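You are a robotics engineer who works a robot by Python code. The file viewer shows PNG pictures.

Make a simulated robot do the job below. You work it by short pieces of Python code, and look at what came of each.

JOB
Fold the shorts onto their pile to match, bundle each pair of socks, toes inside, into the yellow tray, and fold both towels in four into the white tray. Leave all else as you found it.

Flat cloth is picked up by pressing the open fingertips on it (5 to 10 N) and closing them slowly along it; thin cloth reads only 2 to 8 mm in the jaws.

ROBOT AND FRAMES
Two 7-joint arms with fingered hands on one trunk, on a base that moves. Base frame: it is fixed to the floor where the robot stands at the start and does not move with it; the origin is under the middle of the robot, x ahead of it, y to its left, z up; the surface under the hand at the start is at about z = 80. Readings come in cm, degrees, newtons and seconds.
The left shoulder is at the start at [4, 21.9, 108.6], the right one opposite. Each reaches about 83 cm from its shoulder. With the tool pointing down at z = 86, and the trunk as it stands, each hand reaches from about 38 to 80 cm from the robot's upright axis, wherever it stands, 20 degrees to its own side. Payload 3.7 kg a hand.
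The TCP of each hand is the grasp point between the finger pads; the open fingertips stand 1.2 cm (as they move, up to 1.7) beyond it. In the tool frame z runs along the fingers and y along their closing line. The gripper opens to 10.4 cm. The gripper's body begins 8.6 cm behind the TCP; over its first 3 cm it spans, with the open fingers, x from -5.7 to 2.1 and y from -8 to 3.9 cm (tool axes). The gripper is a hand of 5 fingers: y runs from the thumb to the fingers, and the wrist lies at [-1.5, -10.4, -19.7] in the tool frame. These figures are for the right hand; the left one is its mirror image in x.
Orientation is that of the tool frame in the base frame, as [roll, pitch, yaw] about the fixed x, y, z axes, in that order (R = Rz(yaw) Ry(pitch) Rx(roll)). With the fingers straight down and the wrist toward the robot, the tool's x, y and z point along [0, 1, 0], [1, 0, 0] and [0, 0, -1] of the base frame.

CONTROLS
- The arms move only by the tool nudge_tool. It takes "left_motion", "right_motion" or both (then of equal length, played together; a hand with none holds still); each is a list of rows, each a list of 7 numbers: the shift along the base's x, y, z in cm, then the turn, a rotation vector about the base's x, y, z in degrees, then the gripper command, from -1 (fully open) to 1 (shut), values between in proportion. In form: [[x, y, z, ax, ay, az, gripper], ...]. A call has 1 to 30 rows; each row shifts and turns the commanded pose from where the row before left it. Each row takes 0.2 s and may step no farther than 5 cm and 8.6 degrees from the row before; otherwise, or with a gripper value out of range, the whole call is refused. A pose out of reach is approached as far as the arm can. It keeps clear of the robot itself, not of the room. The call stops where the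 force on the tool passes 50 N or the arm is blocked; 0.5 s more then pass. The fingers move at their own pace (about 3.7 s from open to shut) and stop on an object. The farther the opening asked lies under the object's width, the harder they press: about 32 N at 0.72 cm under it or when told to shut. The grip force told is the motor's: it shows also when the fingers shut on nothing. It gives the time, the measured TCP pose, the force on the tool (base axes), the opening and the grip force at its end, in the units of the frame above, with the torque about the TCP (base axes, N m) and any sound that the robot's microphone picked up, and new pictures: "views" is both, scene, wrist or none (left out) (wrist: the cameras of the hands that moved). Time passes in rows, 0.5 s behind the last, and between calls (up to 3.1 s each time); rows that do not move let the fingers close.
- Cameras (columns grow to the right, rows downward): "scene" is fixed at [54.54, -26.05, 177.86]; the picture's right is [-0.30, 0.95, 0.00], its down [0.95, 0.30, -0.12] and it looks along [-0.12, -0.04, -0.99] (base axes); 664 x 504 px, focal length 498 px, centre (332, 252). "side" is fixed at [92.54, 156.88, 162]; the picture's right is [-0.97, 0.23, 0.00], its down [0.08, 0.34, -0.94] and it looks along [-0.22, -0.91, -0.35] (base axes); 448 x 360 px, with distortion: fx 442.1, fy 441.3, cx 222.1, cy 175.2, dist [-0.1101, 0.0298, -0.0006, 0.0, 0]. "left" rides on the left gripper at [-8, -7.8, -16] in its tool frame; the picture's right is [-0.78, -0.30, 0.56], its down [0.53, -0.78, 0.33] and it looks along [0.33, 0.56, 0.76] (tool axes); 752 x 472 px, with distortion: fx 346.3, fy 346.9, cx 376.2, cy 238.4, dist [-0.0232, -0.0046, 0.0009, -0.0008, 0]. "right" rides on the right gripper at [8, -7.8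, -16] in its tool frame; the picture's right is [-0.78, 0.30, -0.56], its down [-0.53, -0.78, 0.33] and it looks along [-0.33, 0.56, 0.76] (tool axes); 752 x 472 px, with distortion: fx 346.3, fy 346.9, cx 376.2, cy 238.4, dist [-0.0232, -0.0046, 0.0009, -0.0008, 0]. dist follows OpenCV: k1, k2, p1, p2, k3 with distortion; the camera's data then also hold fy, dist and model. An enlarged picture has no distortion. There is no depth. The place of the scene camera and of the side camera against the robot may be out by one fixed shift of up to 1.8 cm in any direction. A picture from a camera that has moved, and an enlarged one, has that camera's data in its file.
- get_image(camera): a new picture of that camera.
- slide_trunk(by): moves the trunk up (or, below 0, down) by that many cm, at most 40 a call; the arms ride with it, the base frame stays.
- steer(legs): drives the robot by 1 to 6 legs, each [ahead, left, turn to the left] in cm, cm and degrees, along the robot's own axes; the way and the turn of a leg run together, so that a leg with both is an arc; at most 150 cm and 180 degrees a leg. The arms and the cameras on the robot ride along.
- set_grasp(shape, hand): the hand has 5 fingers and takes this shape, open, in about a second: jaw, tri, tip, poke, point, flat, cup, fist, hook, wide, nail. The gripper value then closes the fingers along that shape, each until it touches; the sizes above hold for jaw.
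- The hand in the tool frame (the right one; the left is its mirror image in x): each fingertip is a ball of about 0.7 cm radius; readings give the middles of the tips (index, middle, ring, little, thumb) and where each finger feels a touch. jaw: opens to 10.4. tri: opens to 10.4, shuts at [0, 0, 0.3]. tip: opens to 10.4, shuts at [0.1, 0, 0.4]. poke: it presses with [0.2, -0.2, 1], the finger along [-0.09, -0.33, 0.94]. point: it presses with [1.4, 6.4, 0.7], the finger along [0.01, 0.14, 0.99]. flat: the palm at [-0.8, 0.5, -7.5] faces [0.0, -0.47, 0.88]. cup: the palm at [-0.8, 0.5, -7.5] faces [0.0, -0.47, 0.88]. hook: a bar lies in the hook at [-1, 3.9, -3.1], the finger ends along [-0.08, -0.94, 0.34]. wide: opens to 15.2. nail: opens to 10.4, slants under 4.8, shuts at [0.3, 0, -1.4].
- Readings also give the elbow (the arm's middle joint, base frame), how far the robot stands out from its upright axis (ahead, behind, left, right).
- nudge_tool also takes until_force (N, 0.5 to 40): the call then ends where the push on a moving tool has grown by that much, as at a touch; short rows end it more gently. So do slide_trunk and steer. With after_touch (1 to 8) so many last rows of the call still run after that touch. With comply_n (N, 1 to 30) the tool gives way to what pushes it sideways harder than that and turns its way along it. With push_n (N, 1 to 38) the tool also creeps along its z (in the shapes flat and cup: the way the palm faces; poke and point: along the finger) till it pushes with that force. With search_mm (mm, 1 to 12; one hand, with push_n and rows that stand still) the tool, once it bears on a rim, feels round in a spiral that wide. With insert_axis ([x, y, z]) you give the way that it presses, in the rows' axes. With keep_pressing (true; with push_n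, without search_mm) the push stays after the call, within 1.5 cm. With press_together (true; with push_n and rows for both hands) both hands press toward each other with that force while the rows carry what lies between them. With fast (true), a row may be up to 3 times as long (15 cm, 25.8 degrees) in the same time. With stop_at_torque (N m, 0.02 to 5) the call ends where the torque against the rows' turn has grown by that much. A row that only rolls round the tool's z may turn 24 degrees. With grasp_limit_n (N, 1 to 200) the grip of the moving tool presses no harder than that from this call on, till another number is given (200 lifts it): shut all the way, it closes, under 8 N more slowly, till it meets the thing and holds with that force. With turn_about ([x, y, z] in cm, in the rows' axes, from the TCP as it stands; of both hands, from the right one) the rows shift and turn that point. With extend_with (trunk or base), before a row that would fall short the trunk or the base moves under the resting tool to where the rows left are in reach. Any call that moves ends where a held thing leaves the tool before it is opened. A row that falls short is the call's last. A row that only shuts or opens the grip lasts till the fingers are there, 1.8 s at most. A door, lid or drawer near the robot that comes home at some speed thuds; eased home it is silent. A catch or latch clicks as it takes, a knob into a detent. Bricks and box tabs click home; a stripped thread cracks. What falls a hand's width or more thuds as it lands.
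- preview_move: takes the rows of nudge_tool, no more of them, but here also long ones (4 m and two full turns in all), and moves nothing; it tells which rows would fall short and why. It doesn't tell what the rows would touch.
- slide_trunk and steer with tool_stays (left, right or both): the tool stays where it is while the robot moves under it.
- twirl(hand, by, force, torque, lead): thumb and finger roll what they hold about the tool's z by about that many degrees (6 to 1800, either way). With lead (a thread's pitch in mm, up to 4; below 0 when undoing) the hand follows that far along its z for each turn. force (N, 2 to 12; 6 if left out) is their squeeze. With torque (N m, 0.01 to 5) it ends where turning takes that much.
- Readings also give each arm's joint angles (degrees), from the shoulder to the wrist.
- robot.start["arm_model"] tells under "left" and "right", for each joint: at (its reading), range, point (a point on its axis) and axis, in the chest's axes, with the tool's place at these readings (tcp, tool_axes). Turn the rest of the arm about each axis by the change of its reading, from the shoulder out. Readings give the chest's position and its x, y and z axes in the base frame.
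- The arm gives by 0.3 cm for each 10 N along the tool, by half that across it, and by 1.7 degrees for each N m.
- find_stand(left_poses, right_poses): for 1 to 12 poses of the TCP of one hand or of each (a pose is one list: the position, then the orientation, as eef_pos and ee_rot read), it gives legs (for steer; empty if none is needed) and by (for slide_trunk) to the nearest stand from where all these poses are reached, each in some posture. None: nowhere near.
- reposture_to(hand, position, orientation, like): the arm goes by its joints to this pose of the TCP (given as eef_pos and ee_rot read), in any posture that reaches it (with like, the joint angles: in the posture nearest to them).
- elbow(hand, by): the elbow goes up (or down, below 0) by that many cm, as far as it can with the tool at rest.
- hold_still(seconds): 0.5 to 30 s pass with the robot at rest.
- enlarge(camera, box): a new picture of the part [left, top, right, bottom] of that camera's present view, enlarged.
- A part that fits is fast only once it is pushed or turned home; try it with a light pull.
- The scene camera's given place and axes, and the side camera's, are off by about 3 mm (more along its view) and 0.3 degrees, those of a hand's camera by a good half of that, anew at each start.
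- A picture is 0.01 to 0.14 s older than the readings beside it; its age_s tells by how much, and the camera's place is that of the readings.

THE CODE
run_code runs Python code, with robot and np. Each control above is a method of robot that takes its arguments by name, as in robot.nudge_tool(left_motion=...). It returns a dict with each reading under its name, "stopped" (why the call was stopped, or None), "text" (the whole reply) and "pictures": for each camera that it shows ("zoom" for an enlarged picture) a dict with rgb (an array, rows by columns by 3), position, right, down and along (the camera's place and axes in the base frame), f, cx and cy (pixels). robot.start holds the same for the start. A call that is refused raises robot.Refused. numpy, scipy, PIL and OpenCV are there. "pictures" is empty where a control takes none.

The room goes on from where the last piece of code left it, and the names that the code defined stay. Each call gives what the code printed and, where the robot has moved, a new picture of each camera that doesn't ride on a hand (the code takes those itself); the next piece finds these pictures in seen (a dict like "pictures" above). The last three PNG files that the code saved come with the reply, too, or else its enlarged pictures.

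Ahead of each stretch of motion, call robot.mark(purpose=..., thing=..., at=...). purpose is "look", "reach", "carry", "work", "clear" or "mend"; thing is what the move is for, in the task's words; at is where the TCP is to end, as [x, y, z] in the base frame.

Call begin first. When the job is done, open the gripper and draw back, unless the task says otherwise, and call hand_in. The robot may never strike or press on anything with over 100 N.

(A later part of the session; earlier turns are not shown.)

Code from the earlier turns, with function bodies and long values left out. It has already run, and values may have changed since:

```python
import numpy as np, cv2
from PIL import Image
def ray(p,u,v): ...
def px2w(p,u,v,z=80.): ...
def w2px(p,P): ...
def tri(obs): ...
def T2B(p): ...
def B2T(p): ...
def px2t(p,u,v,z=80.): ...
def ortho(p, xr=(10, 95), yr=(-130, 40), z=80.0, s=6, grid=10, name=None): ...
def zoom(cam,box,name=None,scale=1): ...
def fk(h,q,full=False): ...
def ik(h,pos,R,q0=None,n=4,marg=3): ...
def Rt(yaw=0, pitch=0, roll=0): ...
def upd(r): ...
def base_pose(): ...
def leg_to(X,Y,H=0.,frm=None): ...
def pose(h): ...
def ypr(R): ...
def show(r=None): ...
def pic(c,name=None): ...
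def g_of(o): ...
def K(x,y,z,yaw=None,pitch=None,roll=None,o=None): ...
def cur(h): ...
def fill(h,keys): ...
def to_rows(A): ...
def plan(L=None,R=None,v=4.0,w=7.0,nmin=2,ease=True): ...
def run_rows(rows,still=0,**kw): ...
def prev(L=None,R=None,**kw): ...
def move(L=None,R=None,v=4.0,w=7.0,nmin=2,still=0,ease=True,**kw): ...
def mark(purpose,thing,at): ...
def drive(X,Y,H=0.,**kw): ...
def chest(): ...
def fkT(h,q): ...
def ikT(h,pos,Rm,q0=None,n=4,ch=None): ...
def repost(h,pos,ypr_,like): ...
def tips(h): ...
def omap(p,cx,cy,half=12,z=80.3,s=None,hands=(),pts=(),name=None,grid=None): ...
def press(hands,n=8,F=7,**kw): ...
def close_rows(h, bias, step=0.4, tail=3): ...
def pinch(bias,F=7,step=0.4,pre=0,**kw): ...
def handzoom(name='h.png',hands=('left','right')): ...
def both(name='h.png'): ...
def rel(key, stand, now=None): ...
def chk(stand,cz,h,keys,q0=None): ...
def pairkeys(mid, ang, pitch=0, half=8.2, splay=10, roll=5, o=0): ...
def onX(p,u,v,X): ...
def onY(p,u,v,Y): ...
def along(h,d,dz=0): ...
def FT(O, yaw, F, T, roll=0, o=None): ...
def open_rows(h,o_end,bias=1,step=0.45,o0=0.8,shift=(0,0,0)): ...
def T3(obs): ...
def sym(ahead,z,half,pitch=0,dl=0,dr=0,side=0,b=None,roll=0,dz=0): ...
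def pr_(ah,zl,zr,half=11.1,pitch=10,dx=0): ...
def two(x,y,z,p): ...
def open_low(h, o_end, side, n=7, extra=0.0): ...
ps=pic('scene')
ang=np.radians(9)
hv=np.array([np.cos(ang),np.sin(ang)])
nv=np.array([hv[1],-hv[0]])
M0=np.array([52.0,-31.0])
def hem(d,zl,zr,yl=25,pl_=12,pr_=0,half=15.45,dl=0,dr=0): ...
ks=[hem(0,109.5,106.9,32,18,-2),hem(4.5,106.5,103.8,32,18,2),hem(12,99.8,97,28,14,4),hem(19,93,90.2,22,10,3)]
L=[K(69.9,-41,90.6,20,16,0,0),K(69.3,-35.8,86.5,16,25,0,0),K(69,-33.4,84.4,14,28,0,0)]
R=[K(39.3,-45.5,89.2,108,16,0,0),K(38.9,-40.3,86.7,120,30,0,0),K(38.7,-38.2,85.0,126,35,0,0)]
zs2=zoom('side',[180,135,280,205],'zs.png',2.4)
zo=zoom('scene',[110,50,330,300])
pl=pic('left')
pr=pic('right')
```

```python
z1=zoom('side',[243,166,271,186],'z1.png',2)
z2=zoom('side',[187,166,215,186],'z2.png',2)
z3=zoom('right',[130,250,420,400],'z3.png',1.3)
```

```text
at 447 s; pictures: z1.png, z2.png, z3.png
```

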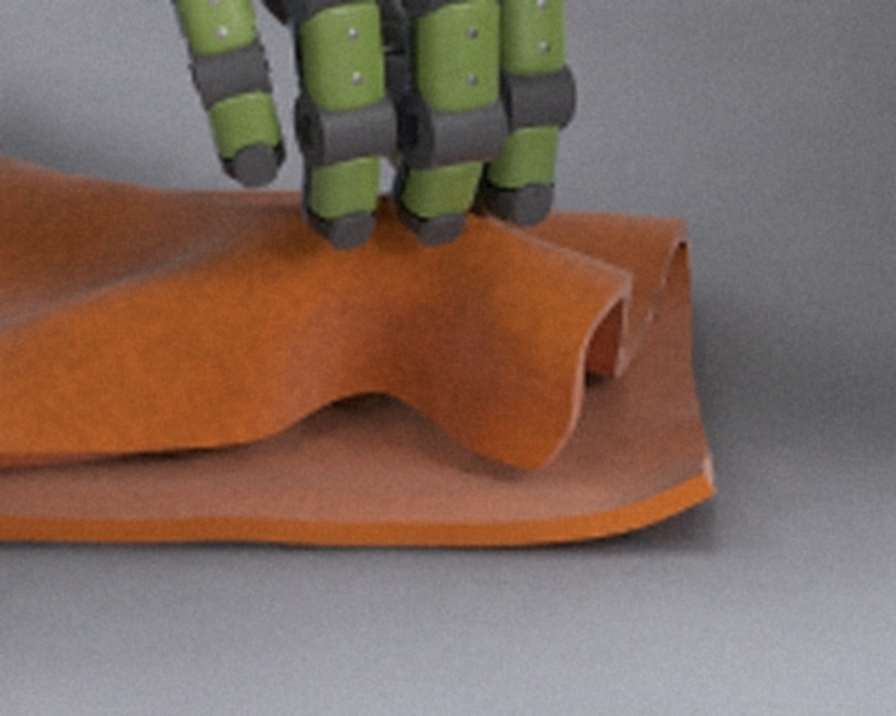

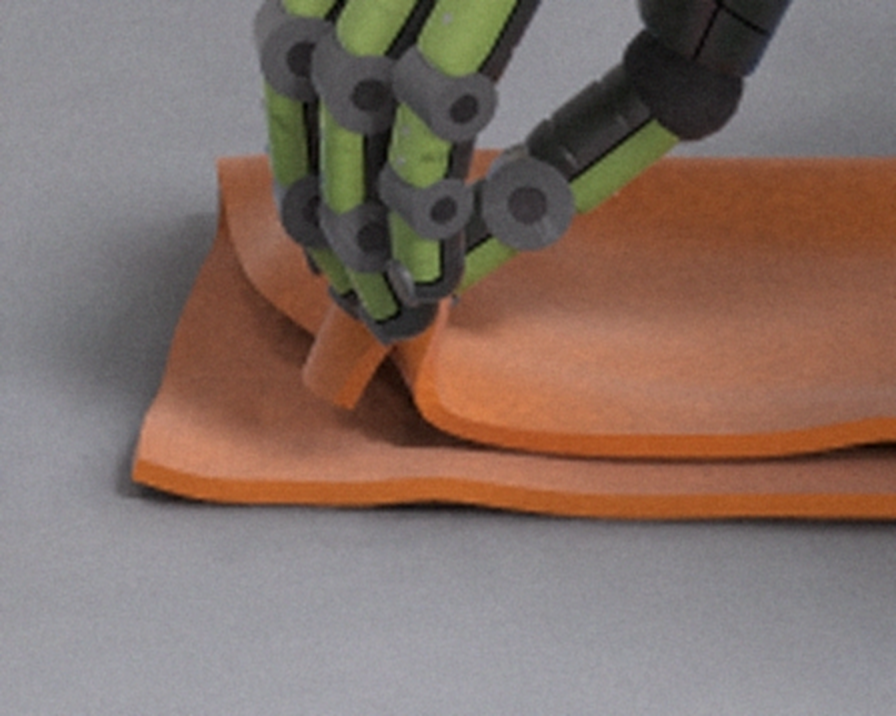

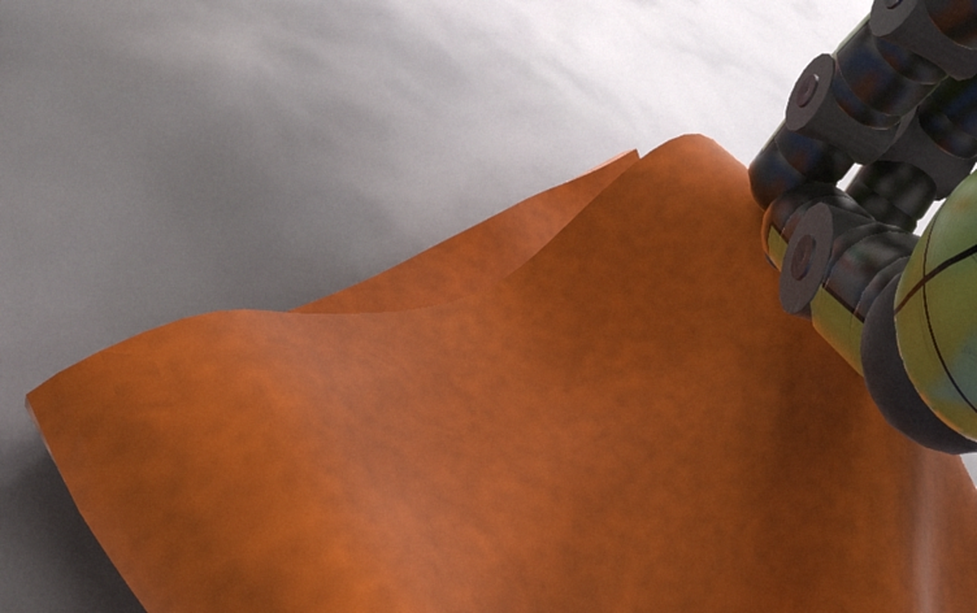

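```python
L=[K(69.7,-32.0,84.3,12,28,0,0),K(69.5,-31.9,82.9,9,20,0,0),K(69.3,-31.9,82.2,6,4,0,0)]
R=[K(37.8,-36.2,85.2,128,35,0,0),K(38.3,-36.8,83.0,129,24,0,0),K(38.5,-37.0,82.0,130,4,0,0)]
prev(L,R,v=1.0)
mark('work','orange towel',L[-1][:3])
r=move(L,R,v=1.0,w=6); show()
z1=zoom('side',[185,155,275,195],'z1.png',2.6)
zo=zoom('scene',[110,50,330,300]); omap(zo,53,-40,half=22,z=80.9,grid=2,s=18,name='o1.png')
pl=pic('left'); pr=pic('right'); Image.fromarray(np.vstack([pl['rgb'],pr['rgb']])).save('b.png')
```

```text
9 rows: every row is in reach
left fingertips at the last pose, as now bent (base frame): [[54.1, -55.7, 81.9], [54.3, -53.9, 81.9], [54.3, -52.2, 82.2], [54.7, -50.8, 83.4], [52.8, -54.8, 82.1]]
right fingertips at the last pose, as now bent (base frame): [[21.8, -47.9, 81.7], [23.4, -47.3, 81.7], [25.0, -47.1, 82.0], [26.5, -46.6, 83.2], [22.5, -48.4, 82.1]]
t 448.8 stopped None base [  8.3 -38.4   0.1] chest z 118.3
  left [ 69.37 -31.77  82.3 ] [ 6.2  4.2 -0.5] F [-0.6 -0.1  0.9] open 0.45 gf 13.7 q [74.4, 18.8, -98.1, 76.5, 35.3, -62.2, 83.4] elb [ 42.  -8. 110.]
  right [ 38.5  -36.88  82.07] [129.7   4.   -0.5] F [-0.9  0.5  3.1] open 0.46 gf 13.4 q [53.8, 26.1, -77.7, 102.1, 93.2, -70.5, -63.6] elb [ 36. -72. 101.]
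at 449 s; pictures: scene, side, z1.png, o1.png, b.png
```

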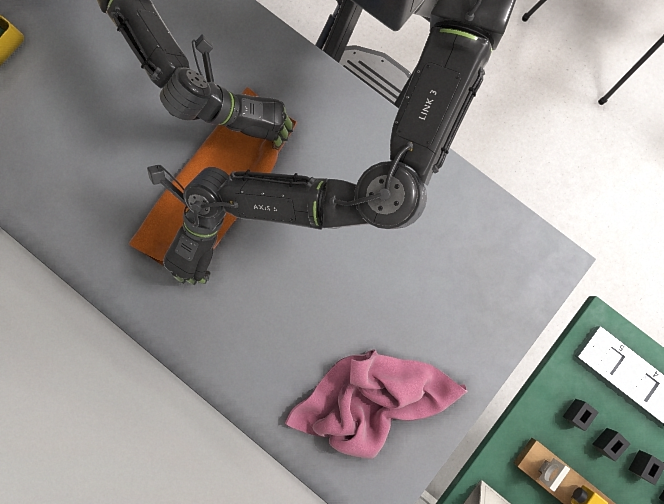

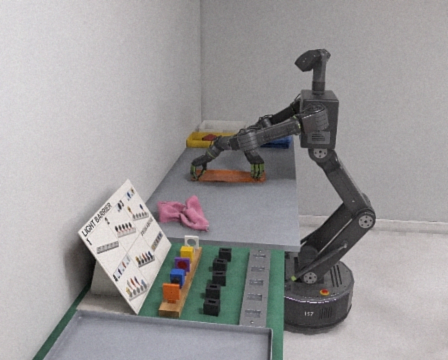

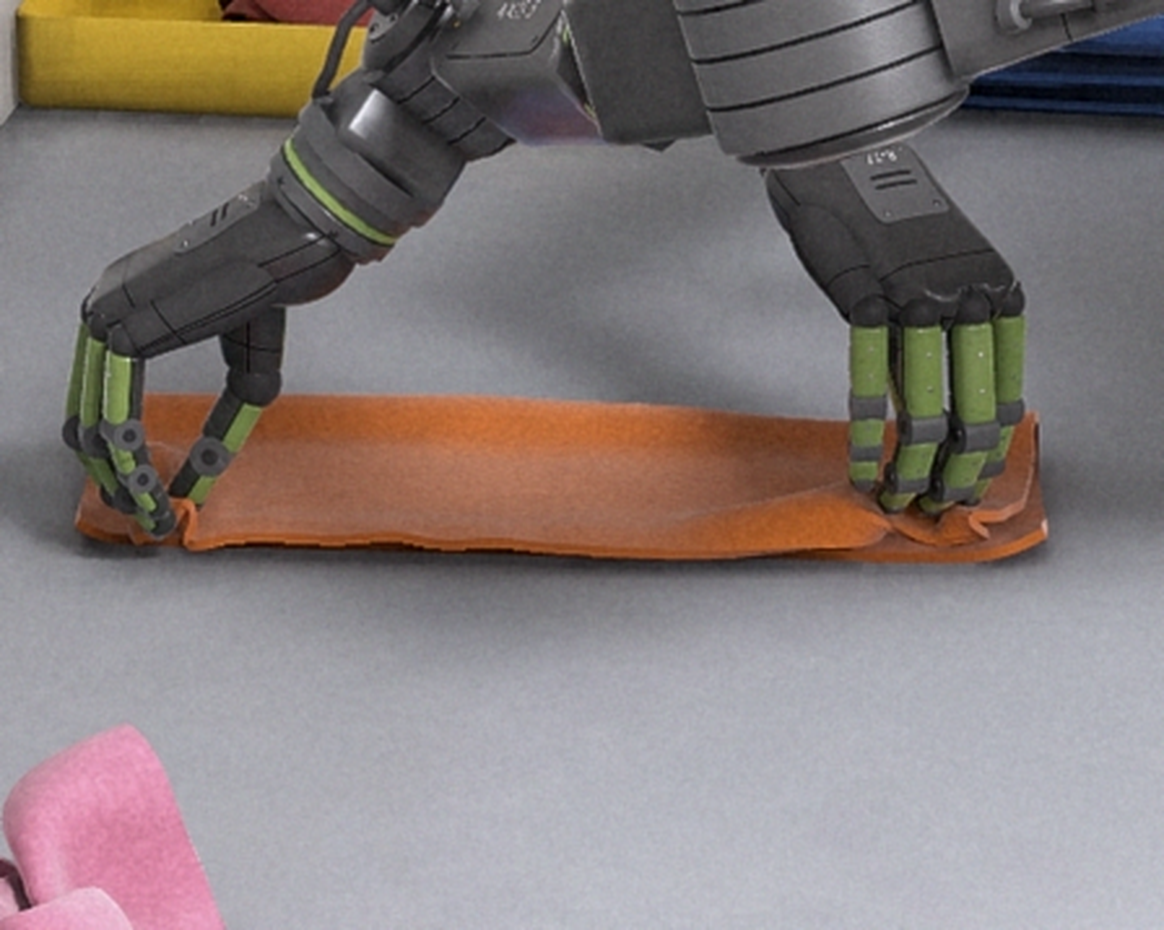

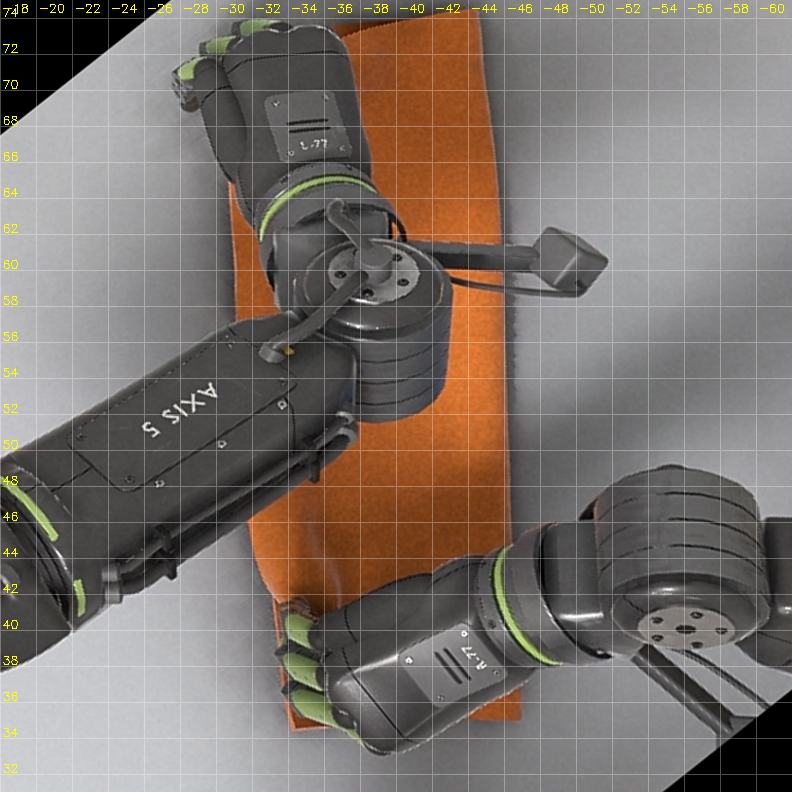

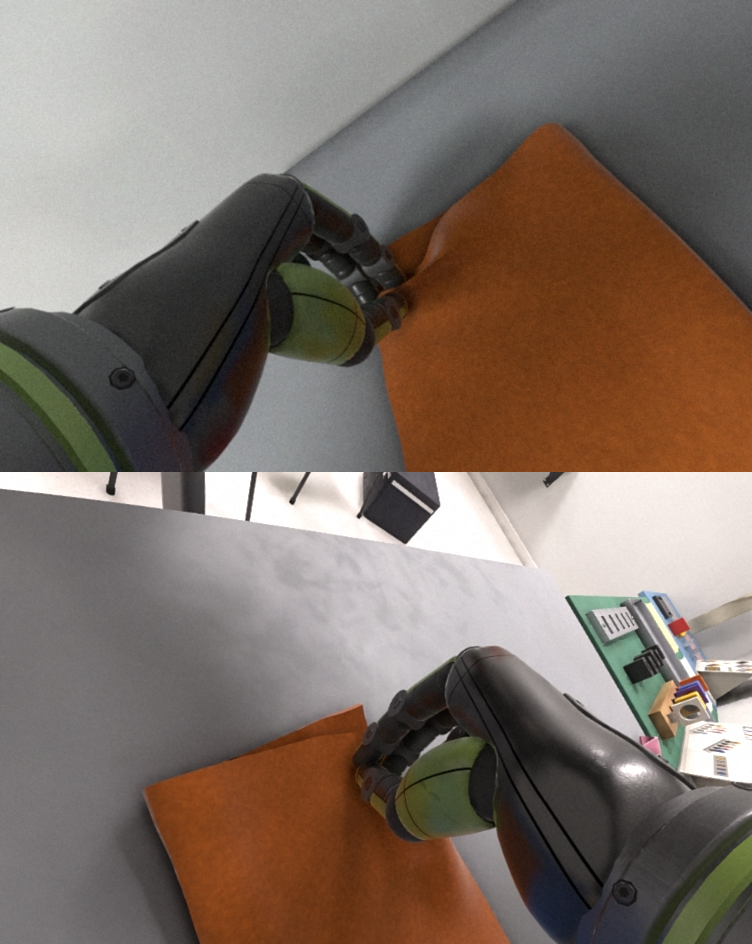

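```python
mark('clear','orange towel',[70.8,-31.8,82])
rows={h:[[0,0,0,0,0,0,1.0]]*2+open_rows(h,3.6,bias=-1,step=0.4,o0=0.6)+[[0,0,0,0,0,0,g_of(3.6)]] for h in ('left','right')}
r=run_rows(rows,push_n=3); show()
z1=zoom('side',[185,155,275,195],'z1.png',2.6)
a=zoom('left',[300,170,620,450]); b_=zoom('right',[132,170,452,450]); Image.fromarray(np.hstack([a['rgb'],b_['rgb']])).save('b.png')
```

```text
t 451.7 stopped None base [  8.3 -38.4   0.1] chest z 118.29
  left [ 70.83 -31.67  82.16] [ 6.2  4.1 -0.4] F [-1.4 -0.3  0.7] open 3.41 gf 10.2 q [74.2, 17.3, -97.5, 71.9, 36.5, -60.1, 80.7] elb [ 42.  -9. 110.]
  right [ 37.52 -35.77  82.01] [130.2   4.2   0. ] F [-0.6  0.3  0. ] open 3.5 gf 0.0 q [53.5, 24.3, -78.3, 102.3, 92.3, -70.3, -61.9] elb [ 36. -72. 101.]
at 452 s; pictures: scene, side, z1.png, b.png
```

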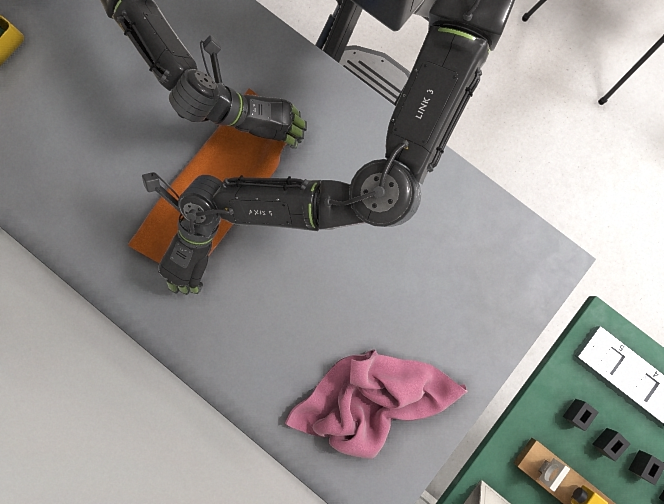

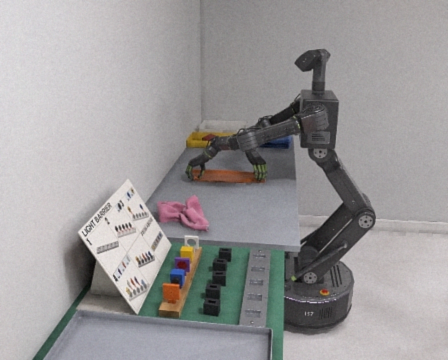

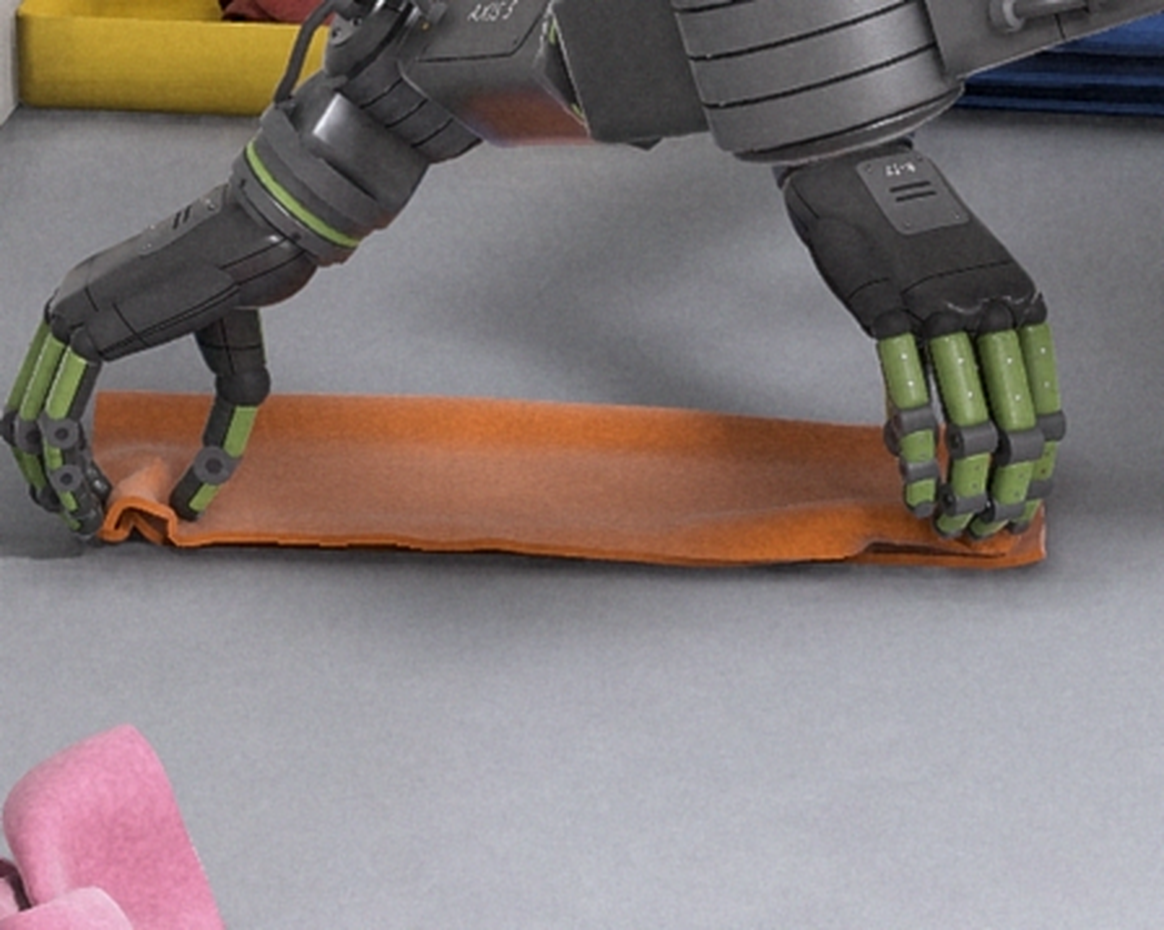

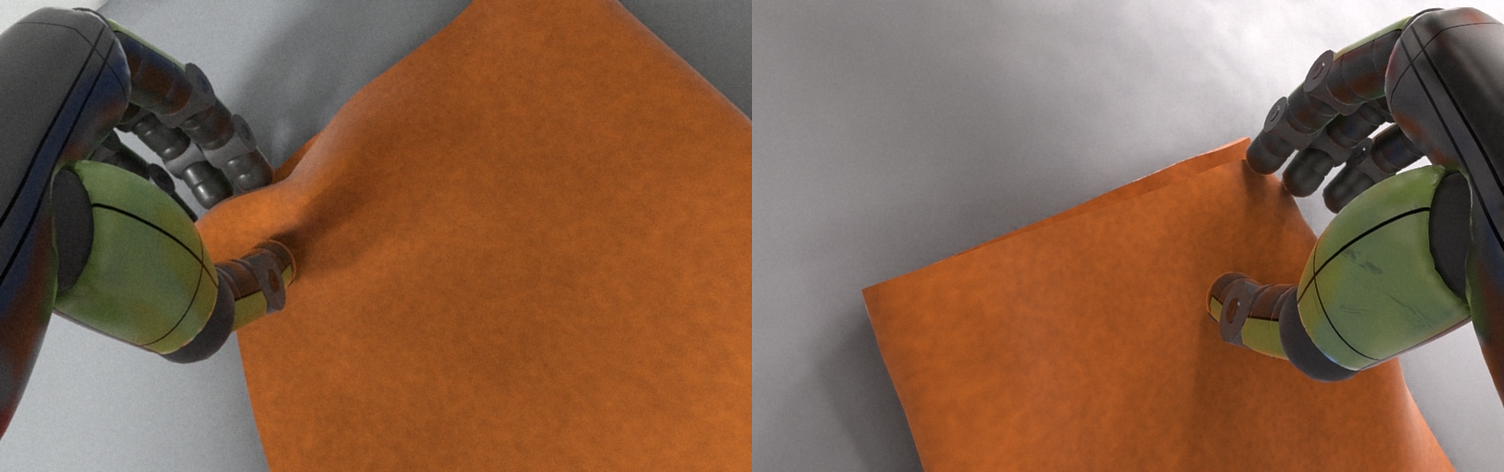

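```python
cl=cur('left'); cr=cur('right')
L=[K(cl[0]+0.3,cl[1],85,6,4,0,4.8),K(64,-26,90,0,4,-8,6.5),K(57,-24,90,-5,4,-14,7)]
R=[K(cr[0],cr[1],85,128,4,0,4.5),K(44,-48,90,72,4,6,6),K(53,-53,90,16,4,14,7)]
prev(L,R)
mark('reach','orange towel',[55,-34,82])
r=move(L,R,v=3.5,w=8); show()
zo=zoom('scene',[110,50,330,300]); omap(zo,54,-40,half=22,z=80.9,grid=2,s=18,name='o1.png')
z1=zoom('side',[185,155,275,195],'z1.png',2.6)
pl=pic('left'); pr=pic('right')
a=omap(pl,58,-39,half=18,z=81,grid=2,s=18); b_=omap(pr,58,-39,half=18,z=81,grid=2,s=18); Image.fromarray(np.hstack([a,b_])).save('o2.png')
```

```text
18 rows: every row is in reach
left fingertips at the last pose, as now bent (base frame): [[45.6, -44.3, 89.9], [46.6, -42.9, 89.6], [46.9, -41.1, 89.4], [47.8, -39.7, 90.3], [42.9, -42.4, 89.7]]
right fingertips at the last pose, as now bent (base frame): [[32.9, -68.1, 89.9], [32.8, -69.8, 89.5], [32.7, -71.4, 89.5], [32.6, -73.3, 90.3], [27.8, -68.3, 89.5]]
t 457.1 stopped None base [  8.3 -38.4   0.1] chest z 118.4
  left [ 56.99 -24.05  90.02] [ -4.9   3.8 -13.8] F [-0.6 -0.2  0.1] open 7.23 gf 0.1 q [75.8, 54.5, -93.3, 117.4, 39.8, -52.5, 78.6] elb [ 31.   8. 113.]
  right [ 52.94 -53.05  90.  ] [15.9  3.7 13.9] F [-1.   0.3  0. ] open 7.01 gf 0.1 q [44.6, 56.8, -57.3, 122.8, 46.3, -58.1, 51.0] elb [ 26. -86. 106.]
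at 457 s; pictures: scene, side, o1.png, z1.png, o2.png
```

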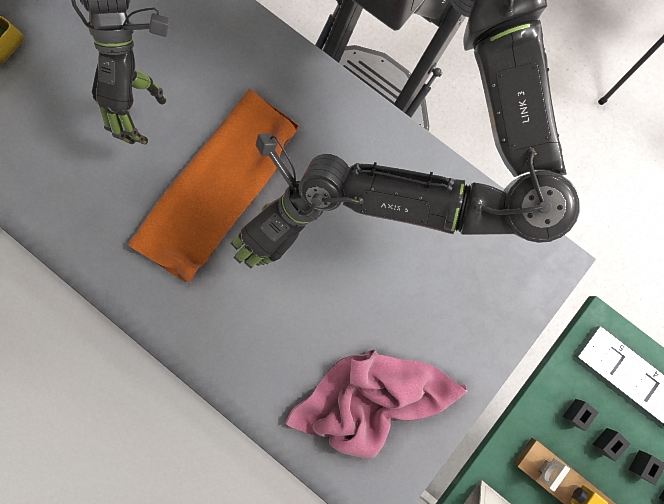

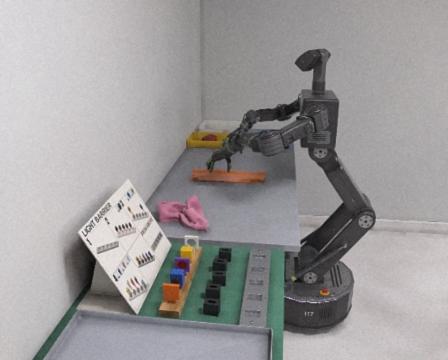

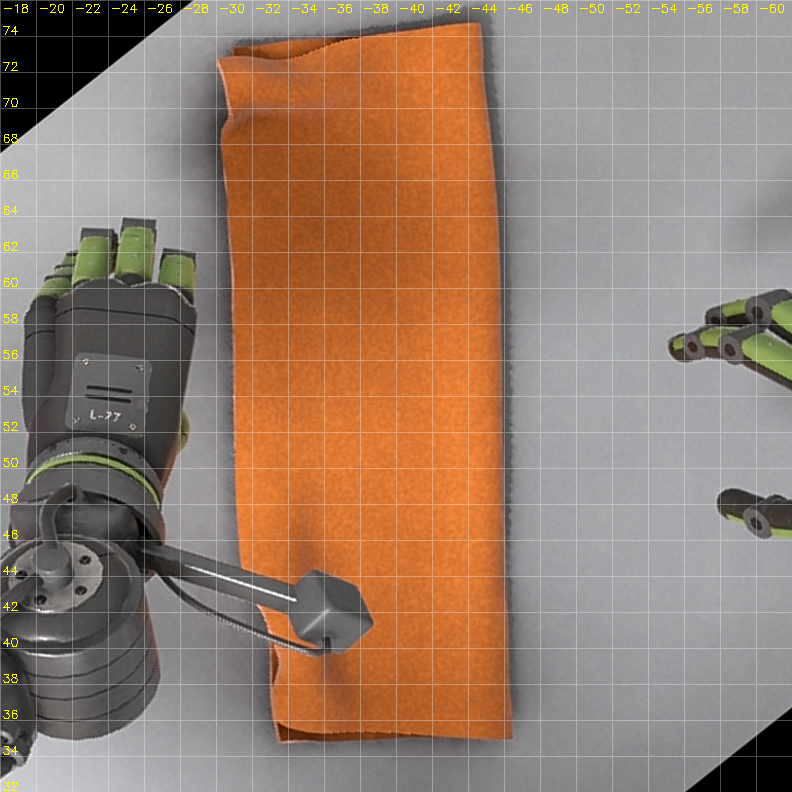

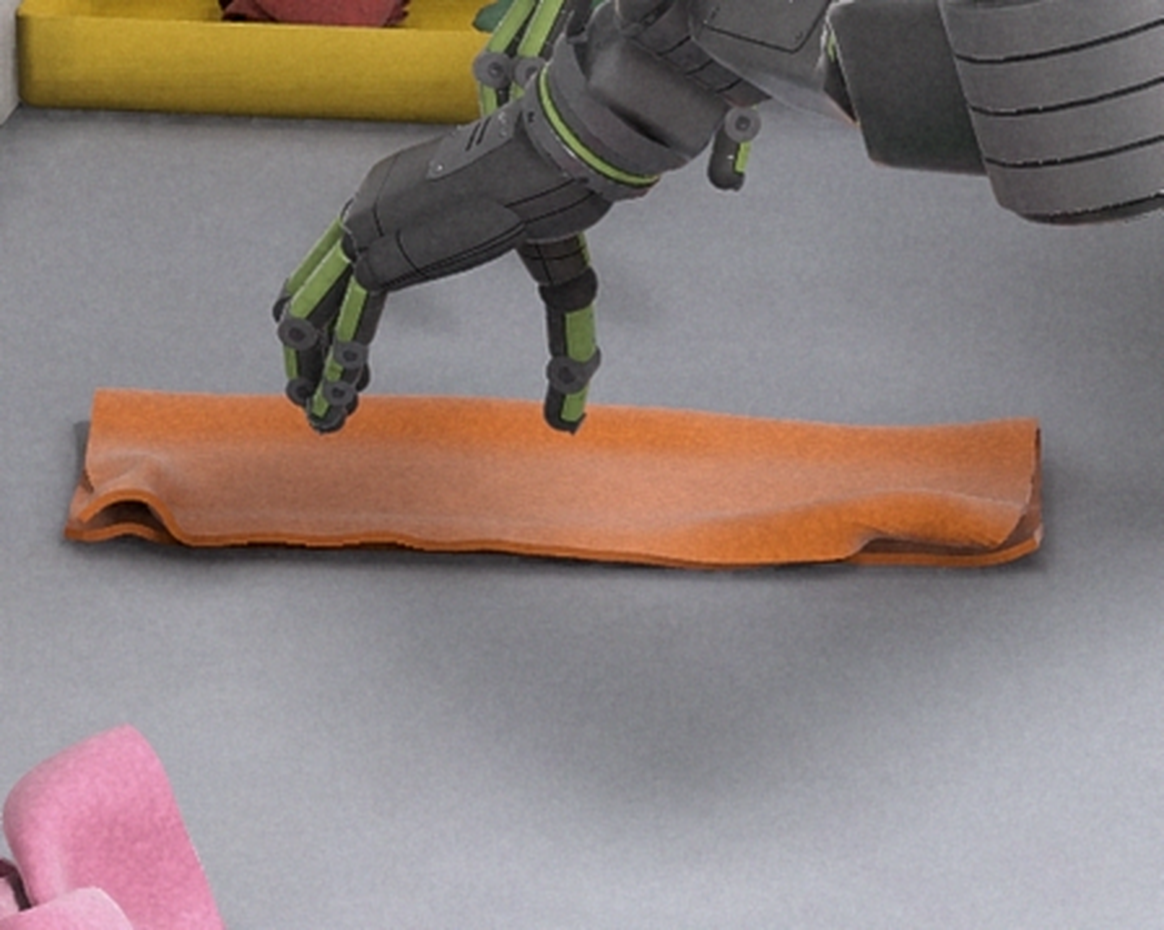

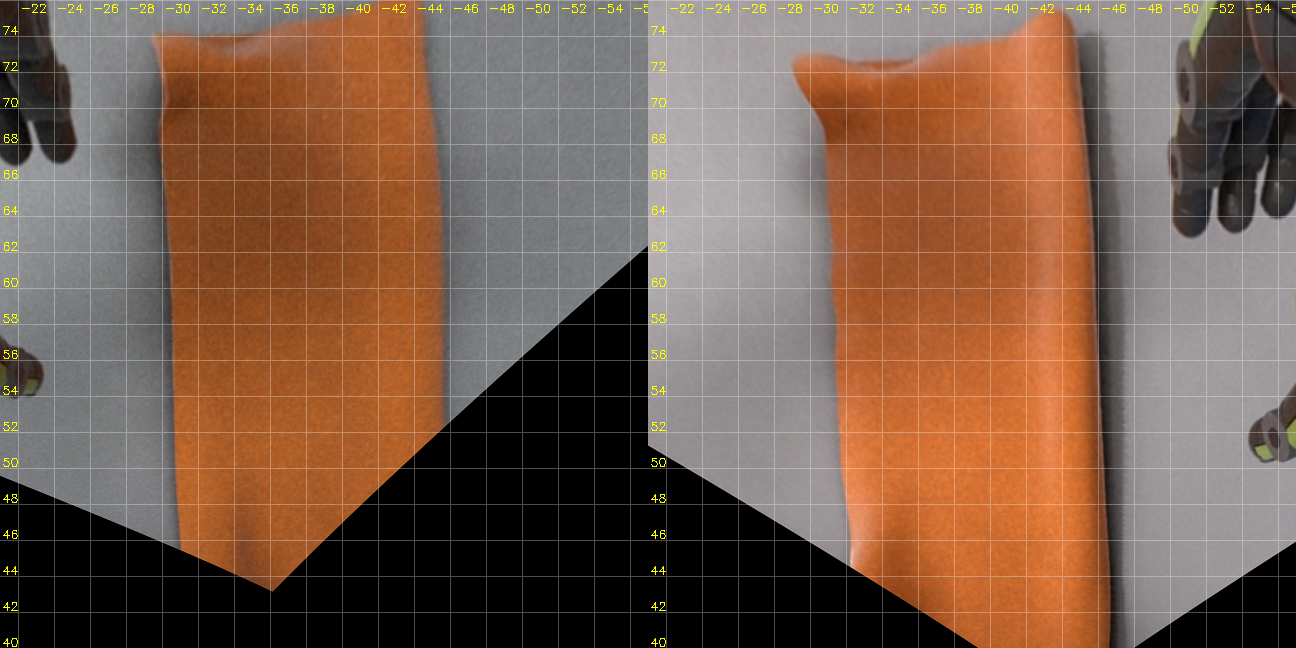

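```python
for ro,ya in [(15,10),(13,10),(15,7),(12,8)]:
    print(ro,ya)
    prev([K(55.45,-33.2,82.6,3-ya,4.5,-ro,7)],[K(55.25,-43.7,82.6,3+ya,4.5,ro,7)])
```

```text
15 10
5 rows: every row is in reach
left fingertips at the last pose, as now bent (base frame): [[43.2, -53.6, 82.7], [44.0, -52.2, 82.2], [44.8, -50.6, 82.2], [45.4, -49.0, 83.0], [36.0, -49.1, 81.9]]
right fingertips at the last pose, as now bent (base frame): [[40.1, -60.6, 82.7], [39.8, -62.2, 82.2], [39.7, -64.0, 82.2], [39.5, -65.7, 83.0], [31.7, -60.0, 81.9]]
13 10
5 rows: every row is in reach
left fingertips at the last pose, as now bent (base frame): [[43.2, -53.6, 82.6], [44.0, -52.1, 82.3], [44.8, -50.6, 82.3], [45.3, -49.0, 83.1], [36.0, -49.1, 81.9]]
right fingertips at the last pose, as now bent (base frame): [[40.1, -60.6, 82.6], [39.8, -62.2, 82.3], [39.7, -64.0, 82.3], [39.4, -65.7, 83.1], [31.7, -60.0, 81.9]]
15 7
5 rows: every row is in reach
left fingertips at the last pose, as now bent (base frame): [[43.3, -53.4, 82.7], [44.0, -51.9, 82.2], [44.8, -50.4, 82.2], [45.3, -48.8, 83.0], [35.9, -49.3, 81.9]]
right fingertips at the last pose, as now bent (base frame): [[40.1, -60.8, 82.7], [39.7, -62.4, 82.2], [39.5, -64.2, 82.2], [39.2, -65.9, 83.0], [31.8, -59.8, 82.0]]
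12 8
5 rows: every row is in reach
left fingertips at the last pose, as now bent (base frame): [[43.3, -53.5, 82.6], [44.0, -52.0, 82.3], [44.8, -50.4, 82.3], [45.3, -48.8, 83.2], [35.9, -49.2, 81.9]]
right fingertips at the last pose, as now bent (base frame): [[40.1, -60.8, 82.6], [39.7, -62.4, 82.3], [39.5, -64.1, 82.3], [39.3, -65.8, 83.2], [31.8, -59.9, 81.9]]
at 457 s; pictures: scene, side
```

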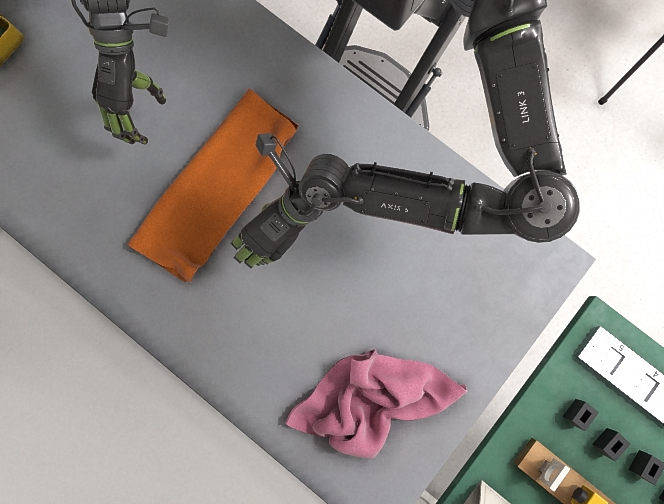

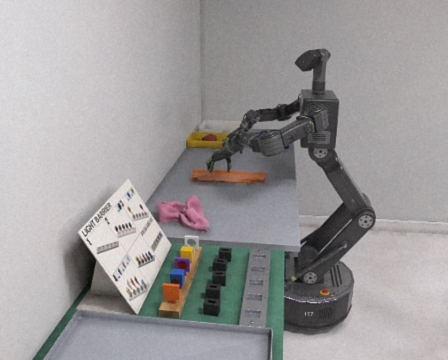

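```python
def camgap(kl,kr):
    a=np.array(kl[:3])+Rt(*kl[3:6])@np.array([-8.5,-8.6,-17.1]); c=np.array(kr[:3])+Rt(*kr[3:6])@np.array([8.5,-8.6,-17.1])
    return (a-c).round(1)
for ro,ya in [(0,0),(6,4),(9,6),(12,8),(15,10)]:
    kl=K(55.45,-33.2,82.6,3-ya,4.5,-ro,7); kr=K(55.25,-43.7,82.6,3+ya,4.5,ro,7)
    P,rows=plan([kl],[kr]); t=robot.preview_move(left_motion=rows['left'],right_motion=rows['right'])['text']
    print(ro,ya,camgap(kl,kr),t.split('left fingertips')[0][:300])
ps=pic('scene'); p,Rm=pose('left')
z=zoom('scene',[245,120,305,175],None)
c=w2px(z,T2B(np.array([p+Rm@np.array(v) for v in ([-8,-7.8,-16],[-8.5,-8.6,-17.1])])))
im=z['rgb'].copy()
for u,v in c: cv2.drawMarker(im,(int(u),int(v)),(0,255,255),cv2.MARKER_CROSS,14,1)
Image.fromarray(im).save('z1.png'); print(z['f']/(178-107))
```

```text
0 0 [ 1.1 -6.5  0. ] every row is in reach

6 4 [ 0.8 -1.4  0. ] every row is in reach

9 6 [0.7 1.2 0. ] every row is in reach

12 8 [0.5 3.9 0. ] every row is in reach

15 10 [0.4 6.5 0. ] every row is in reach

64.22253521126761
at 457 s; pictures: scene, side, z1.png
```

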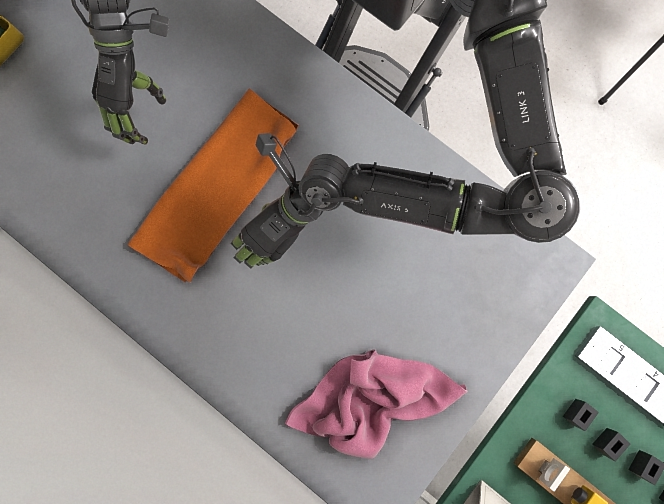

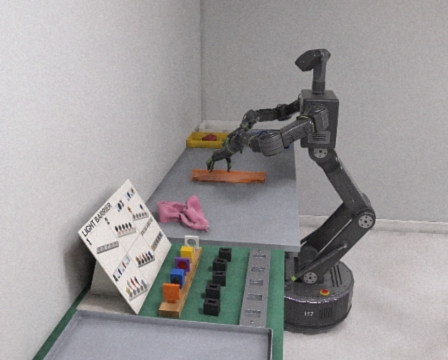

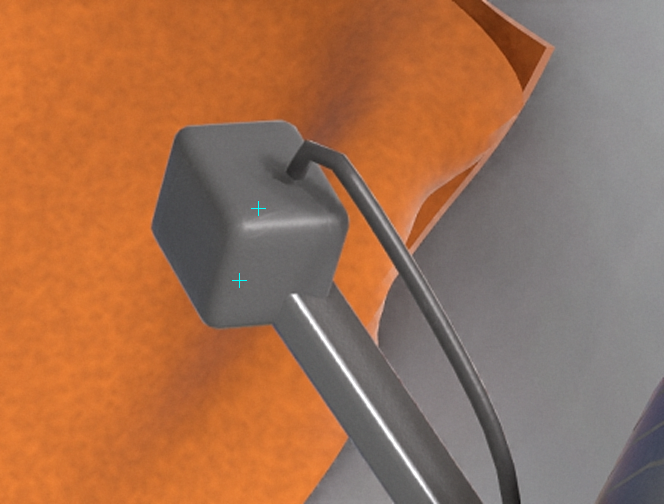

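```python
L=[K(55.8,-31,85.5,-6,4.5,-13,7),K(55.45,-33.15,82.7,-6,4.5,-13,7)]
R=[K(54.8,-46,85.8,13,4.5,13,7),K(55.25,-43.7,82.7,12,4.5,13,7)]
print(camgap(L[-1],R[-1]))
mark('reach','orange towel',L[-1][:3])
r=move(L,R,v=2.5,w=6); show()
print(tips('left').round(1),tips('right').round(1))
pl=pic('left'); pr=pic('right')
a=omap(pl,57,-37,half=10,z=81,grid=2,hands=['left']); b_=omap(pr,57,-40,half=10,z=81,grid=2,hands=['right']); Image.fromarray(np.hstack([a,b_])).save('o2.png')
```

```text
[0.5 4.9 0. ]
t 458.8 stopped None base [  8.3 -38.4   0.1] chest z 118.36
  left [ 55.46 -33.2   82.71] [ -5.9   4.6 -12.9] F [-0.8  0.1  0.4] open 7.23 gf 0.0 q [65.5, 37.6, -95.2, 111.5, 22.4, -59.1, 90.9] elb [ 36.   1. 107.]
  right [ 55.24 -43.6   82.66] [12.2  4.6 12.8] F [-0.7  0.4  0.1] open 7.01 gf 0.1 q [41.0, 36.0, -64.5, 111.0, 24.2, -62.1, 61.3] elb [ 30. -77.  99.]
[[ 59.6 -34.3  82.8]
 [ 59.8 -32.6  82.4]
 [ 60.  -30.9  82.4]
 [ 59.9 -29.3  83.3]
 [ 51.3 -32.9  82. ]] [[ 59.2 -42.1  82.7]
 [ 59.5 -43.6  82.4]
 [ 59.9 -45.3  82.4]
 [ 60.4 -47.   83.2]
 [ 51.2 -44.4  82. ]]
at 459 s; pictures: scene, side, o2.png
```

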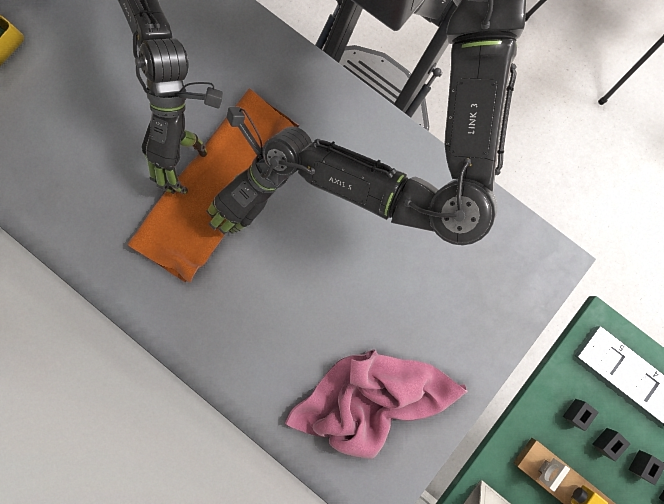

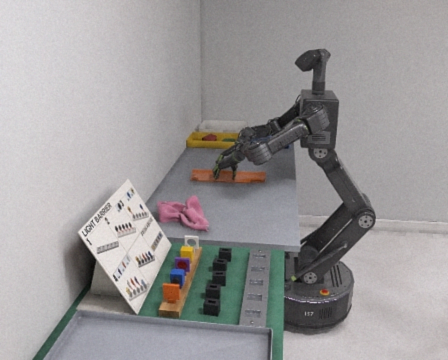

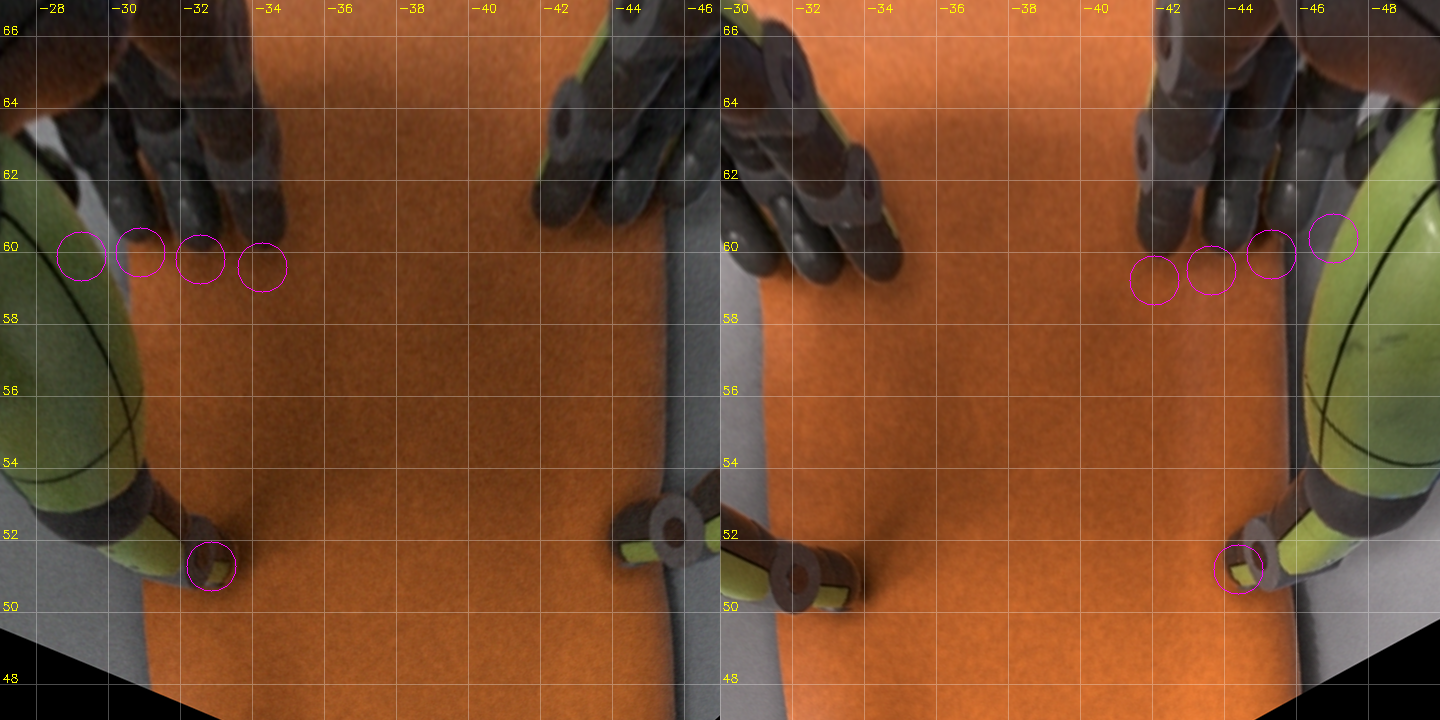

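```python
r=pinch({'left':0,'right':0},F=8,step=0.4,pre=6,grasp_limit_n=14); show()
print(tips('left').round(1),tips('right').round(1))
z1=zoom('side',[185,155,275,195],'z1.png',2.6)
a=zoom('left',[300,100,700,450]); b_=zoom('right',[52,100,452,450]); Image.fromarray(np.hstack([a['rgb'],b_['rgb']])).save('b.png')
zo=zoom('scene',[110,50,330,300]); omap(zo,54,-40,half=22,z=80.9,grid=2,s=18,name='o1.png')
```

```text
t 469.9 stopped None base [  8.3 -38.4   0.1] chest z 118.35
  left [ 55.69 -33.6   81.85] [ -6.1   5.2 -12.9] F [ 1.  -0.3  9. ] open 2.08 gf 13.7 q [63.9, 36.6, -94.9, 109.8, 20.5, -58.3, 90.9] elb [ 36.   1. 106.]
  right [ 55.45 -43.08  81.35] [12.   5.4 13. ] F [1.7 2.5 7.8] open 1.82 gf 14.0 q [39.4, 34.7, -64.7, 109.0, 21.6, -60.2, 61.5] elb [ 30. -77.  98.]
[[ 57.1 -34.4  81.8]
 [ 57.7 -32.8  81.5]
 [ 57.5 -31.2  81.4]
 [ 57.6 -29.4  82.2]
 [ 54.9 -33.6  81.8]] [[ 56.7 -42.1  81.3]
 [ 57.4 -43.7  81. ]
 [ 57.6 -45.2  81. ]
 [ 57.9 -47.1  81.7]
 [ 54.7 -43.   81.2]]
at 470 s; pictures: scene, side, z1.png, b.png, o1.png
```

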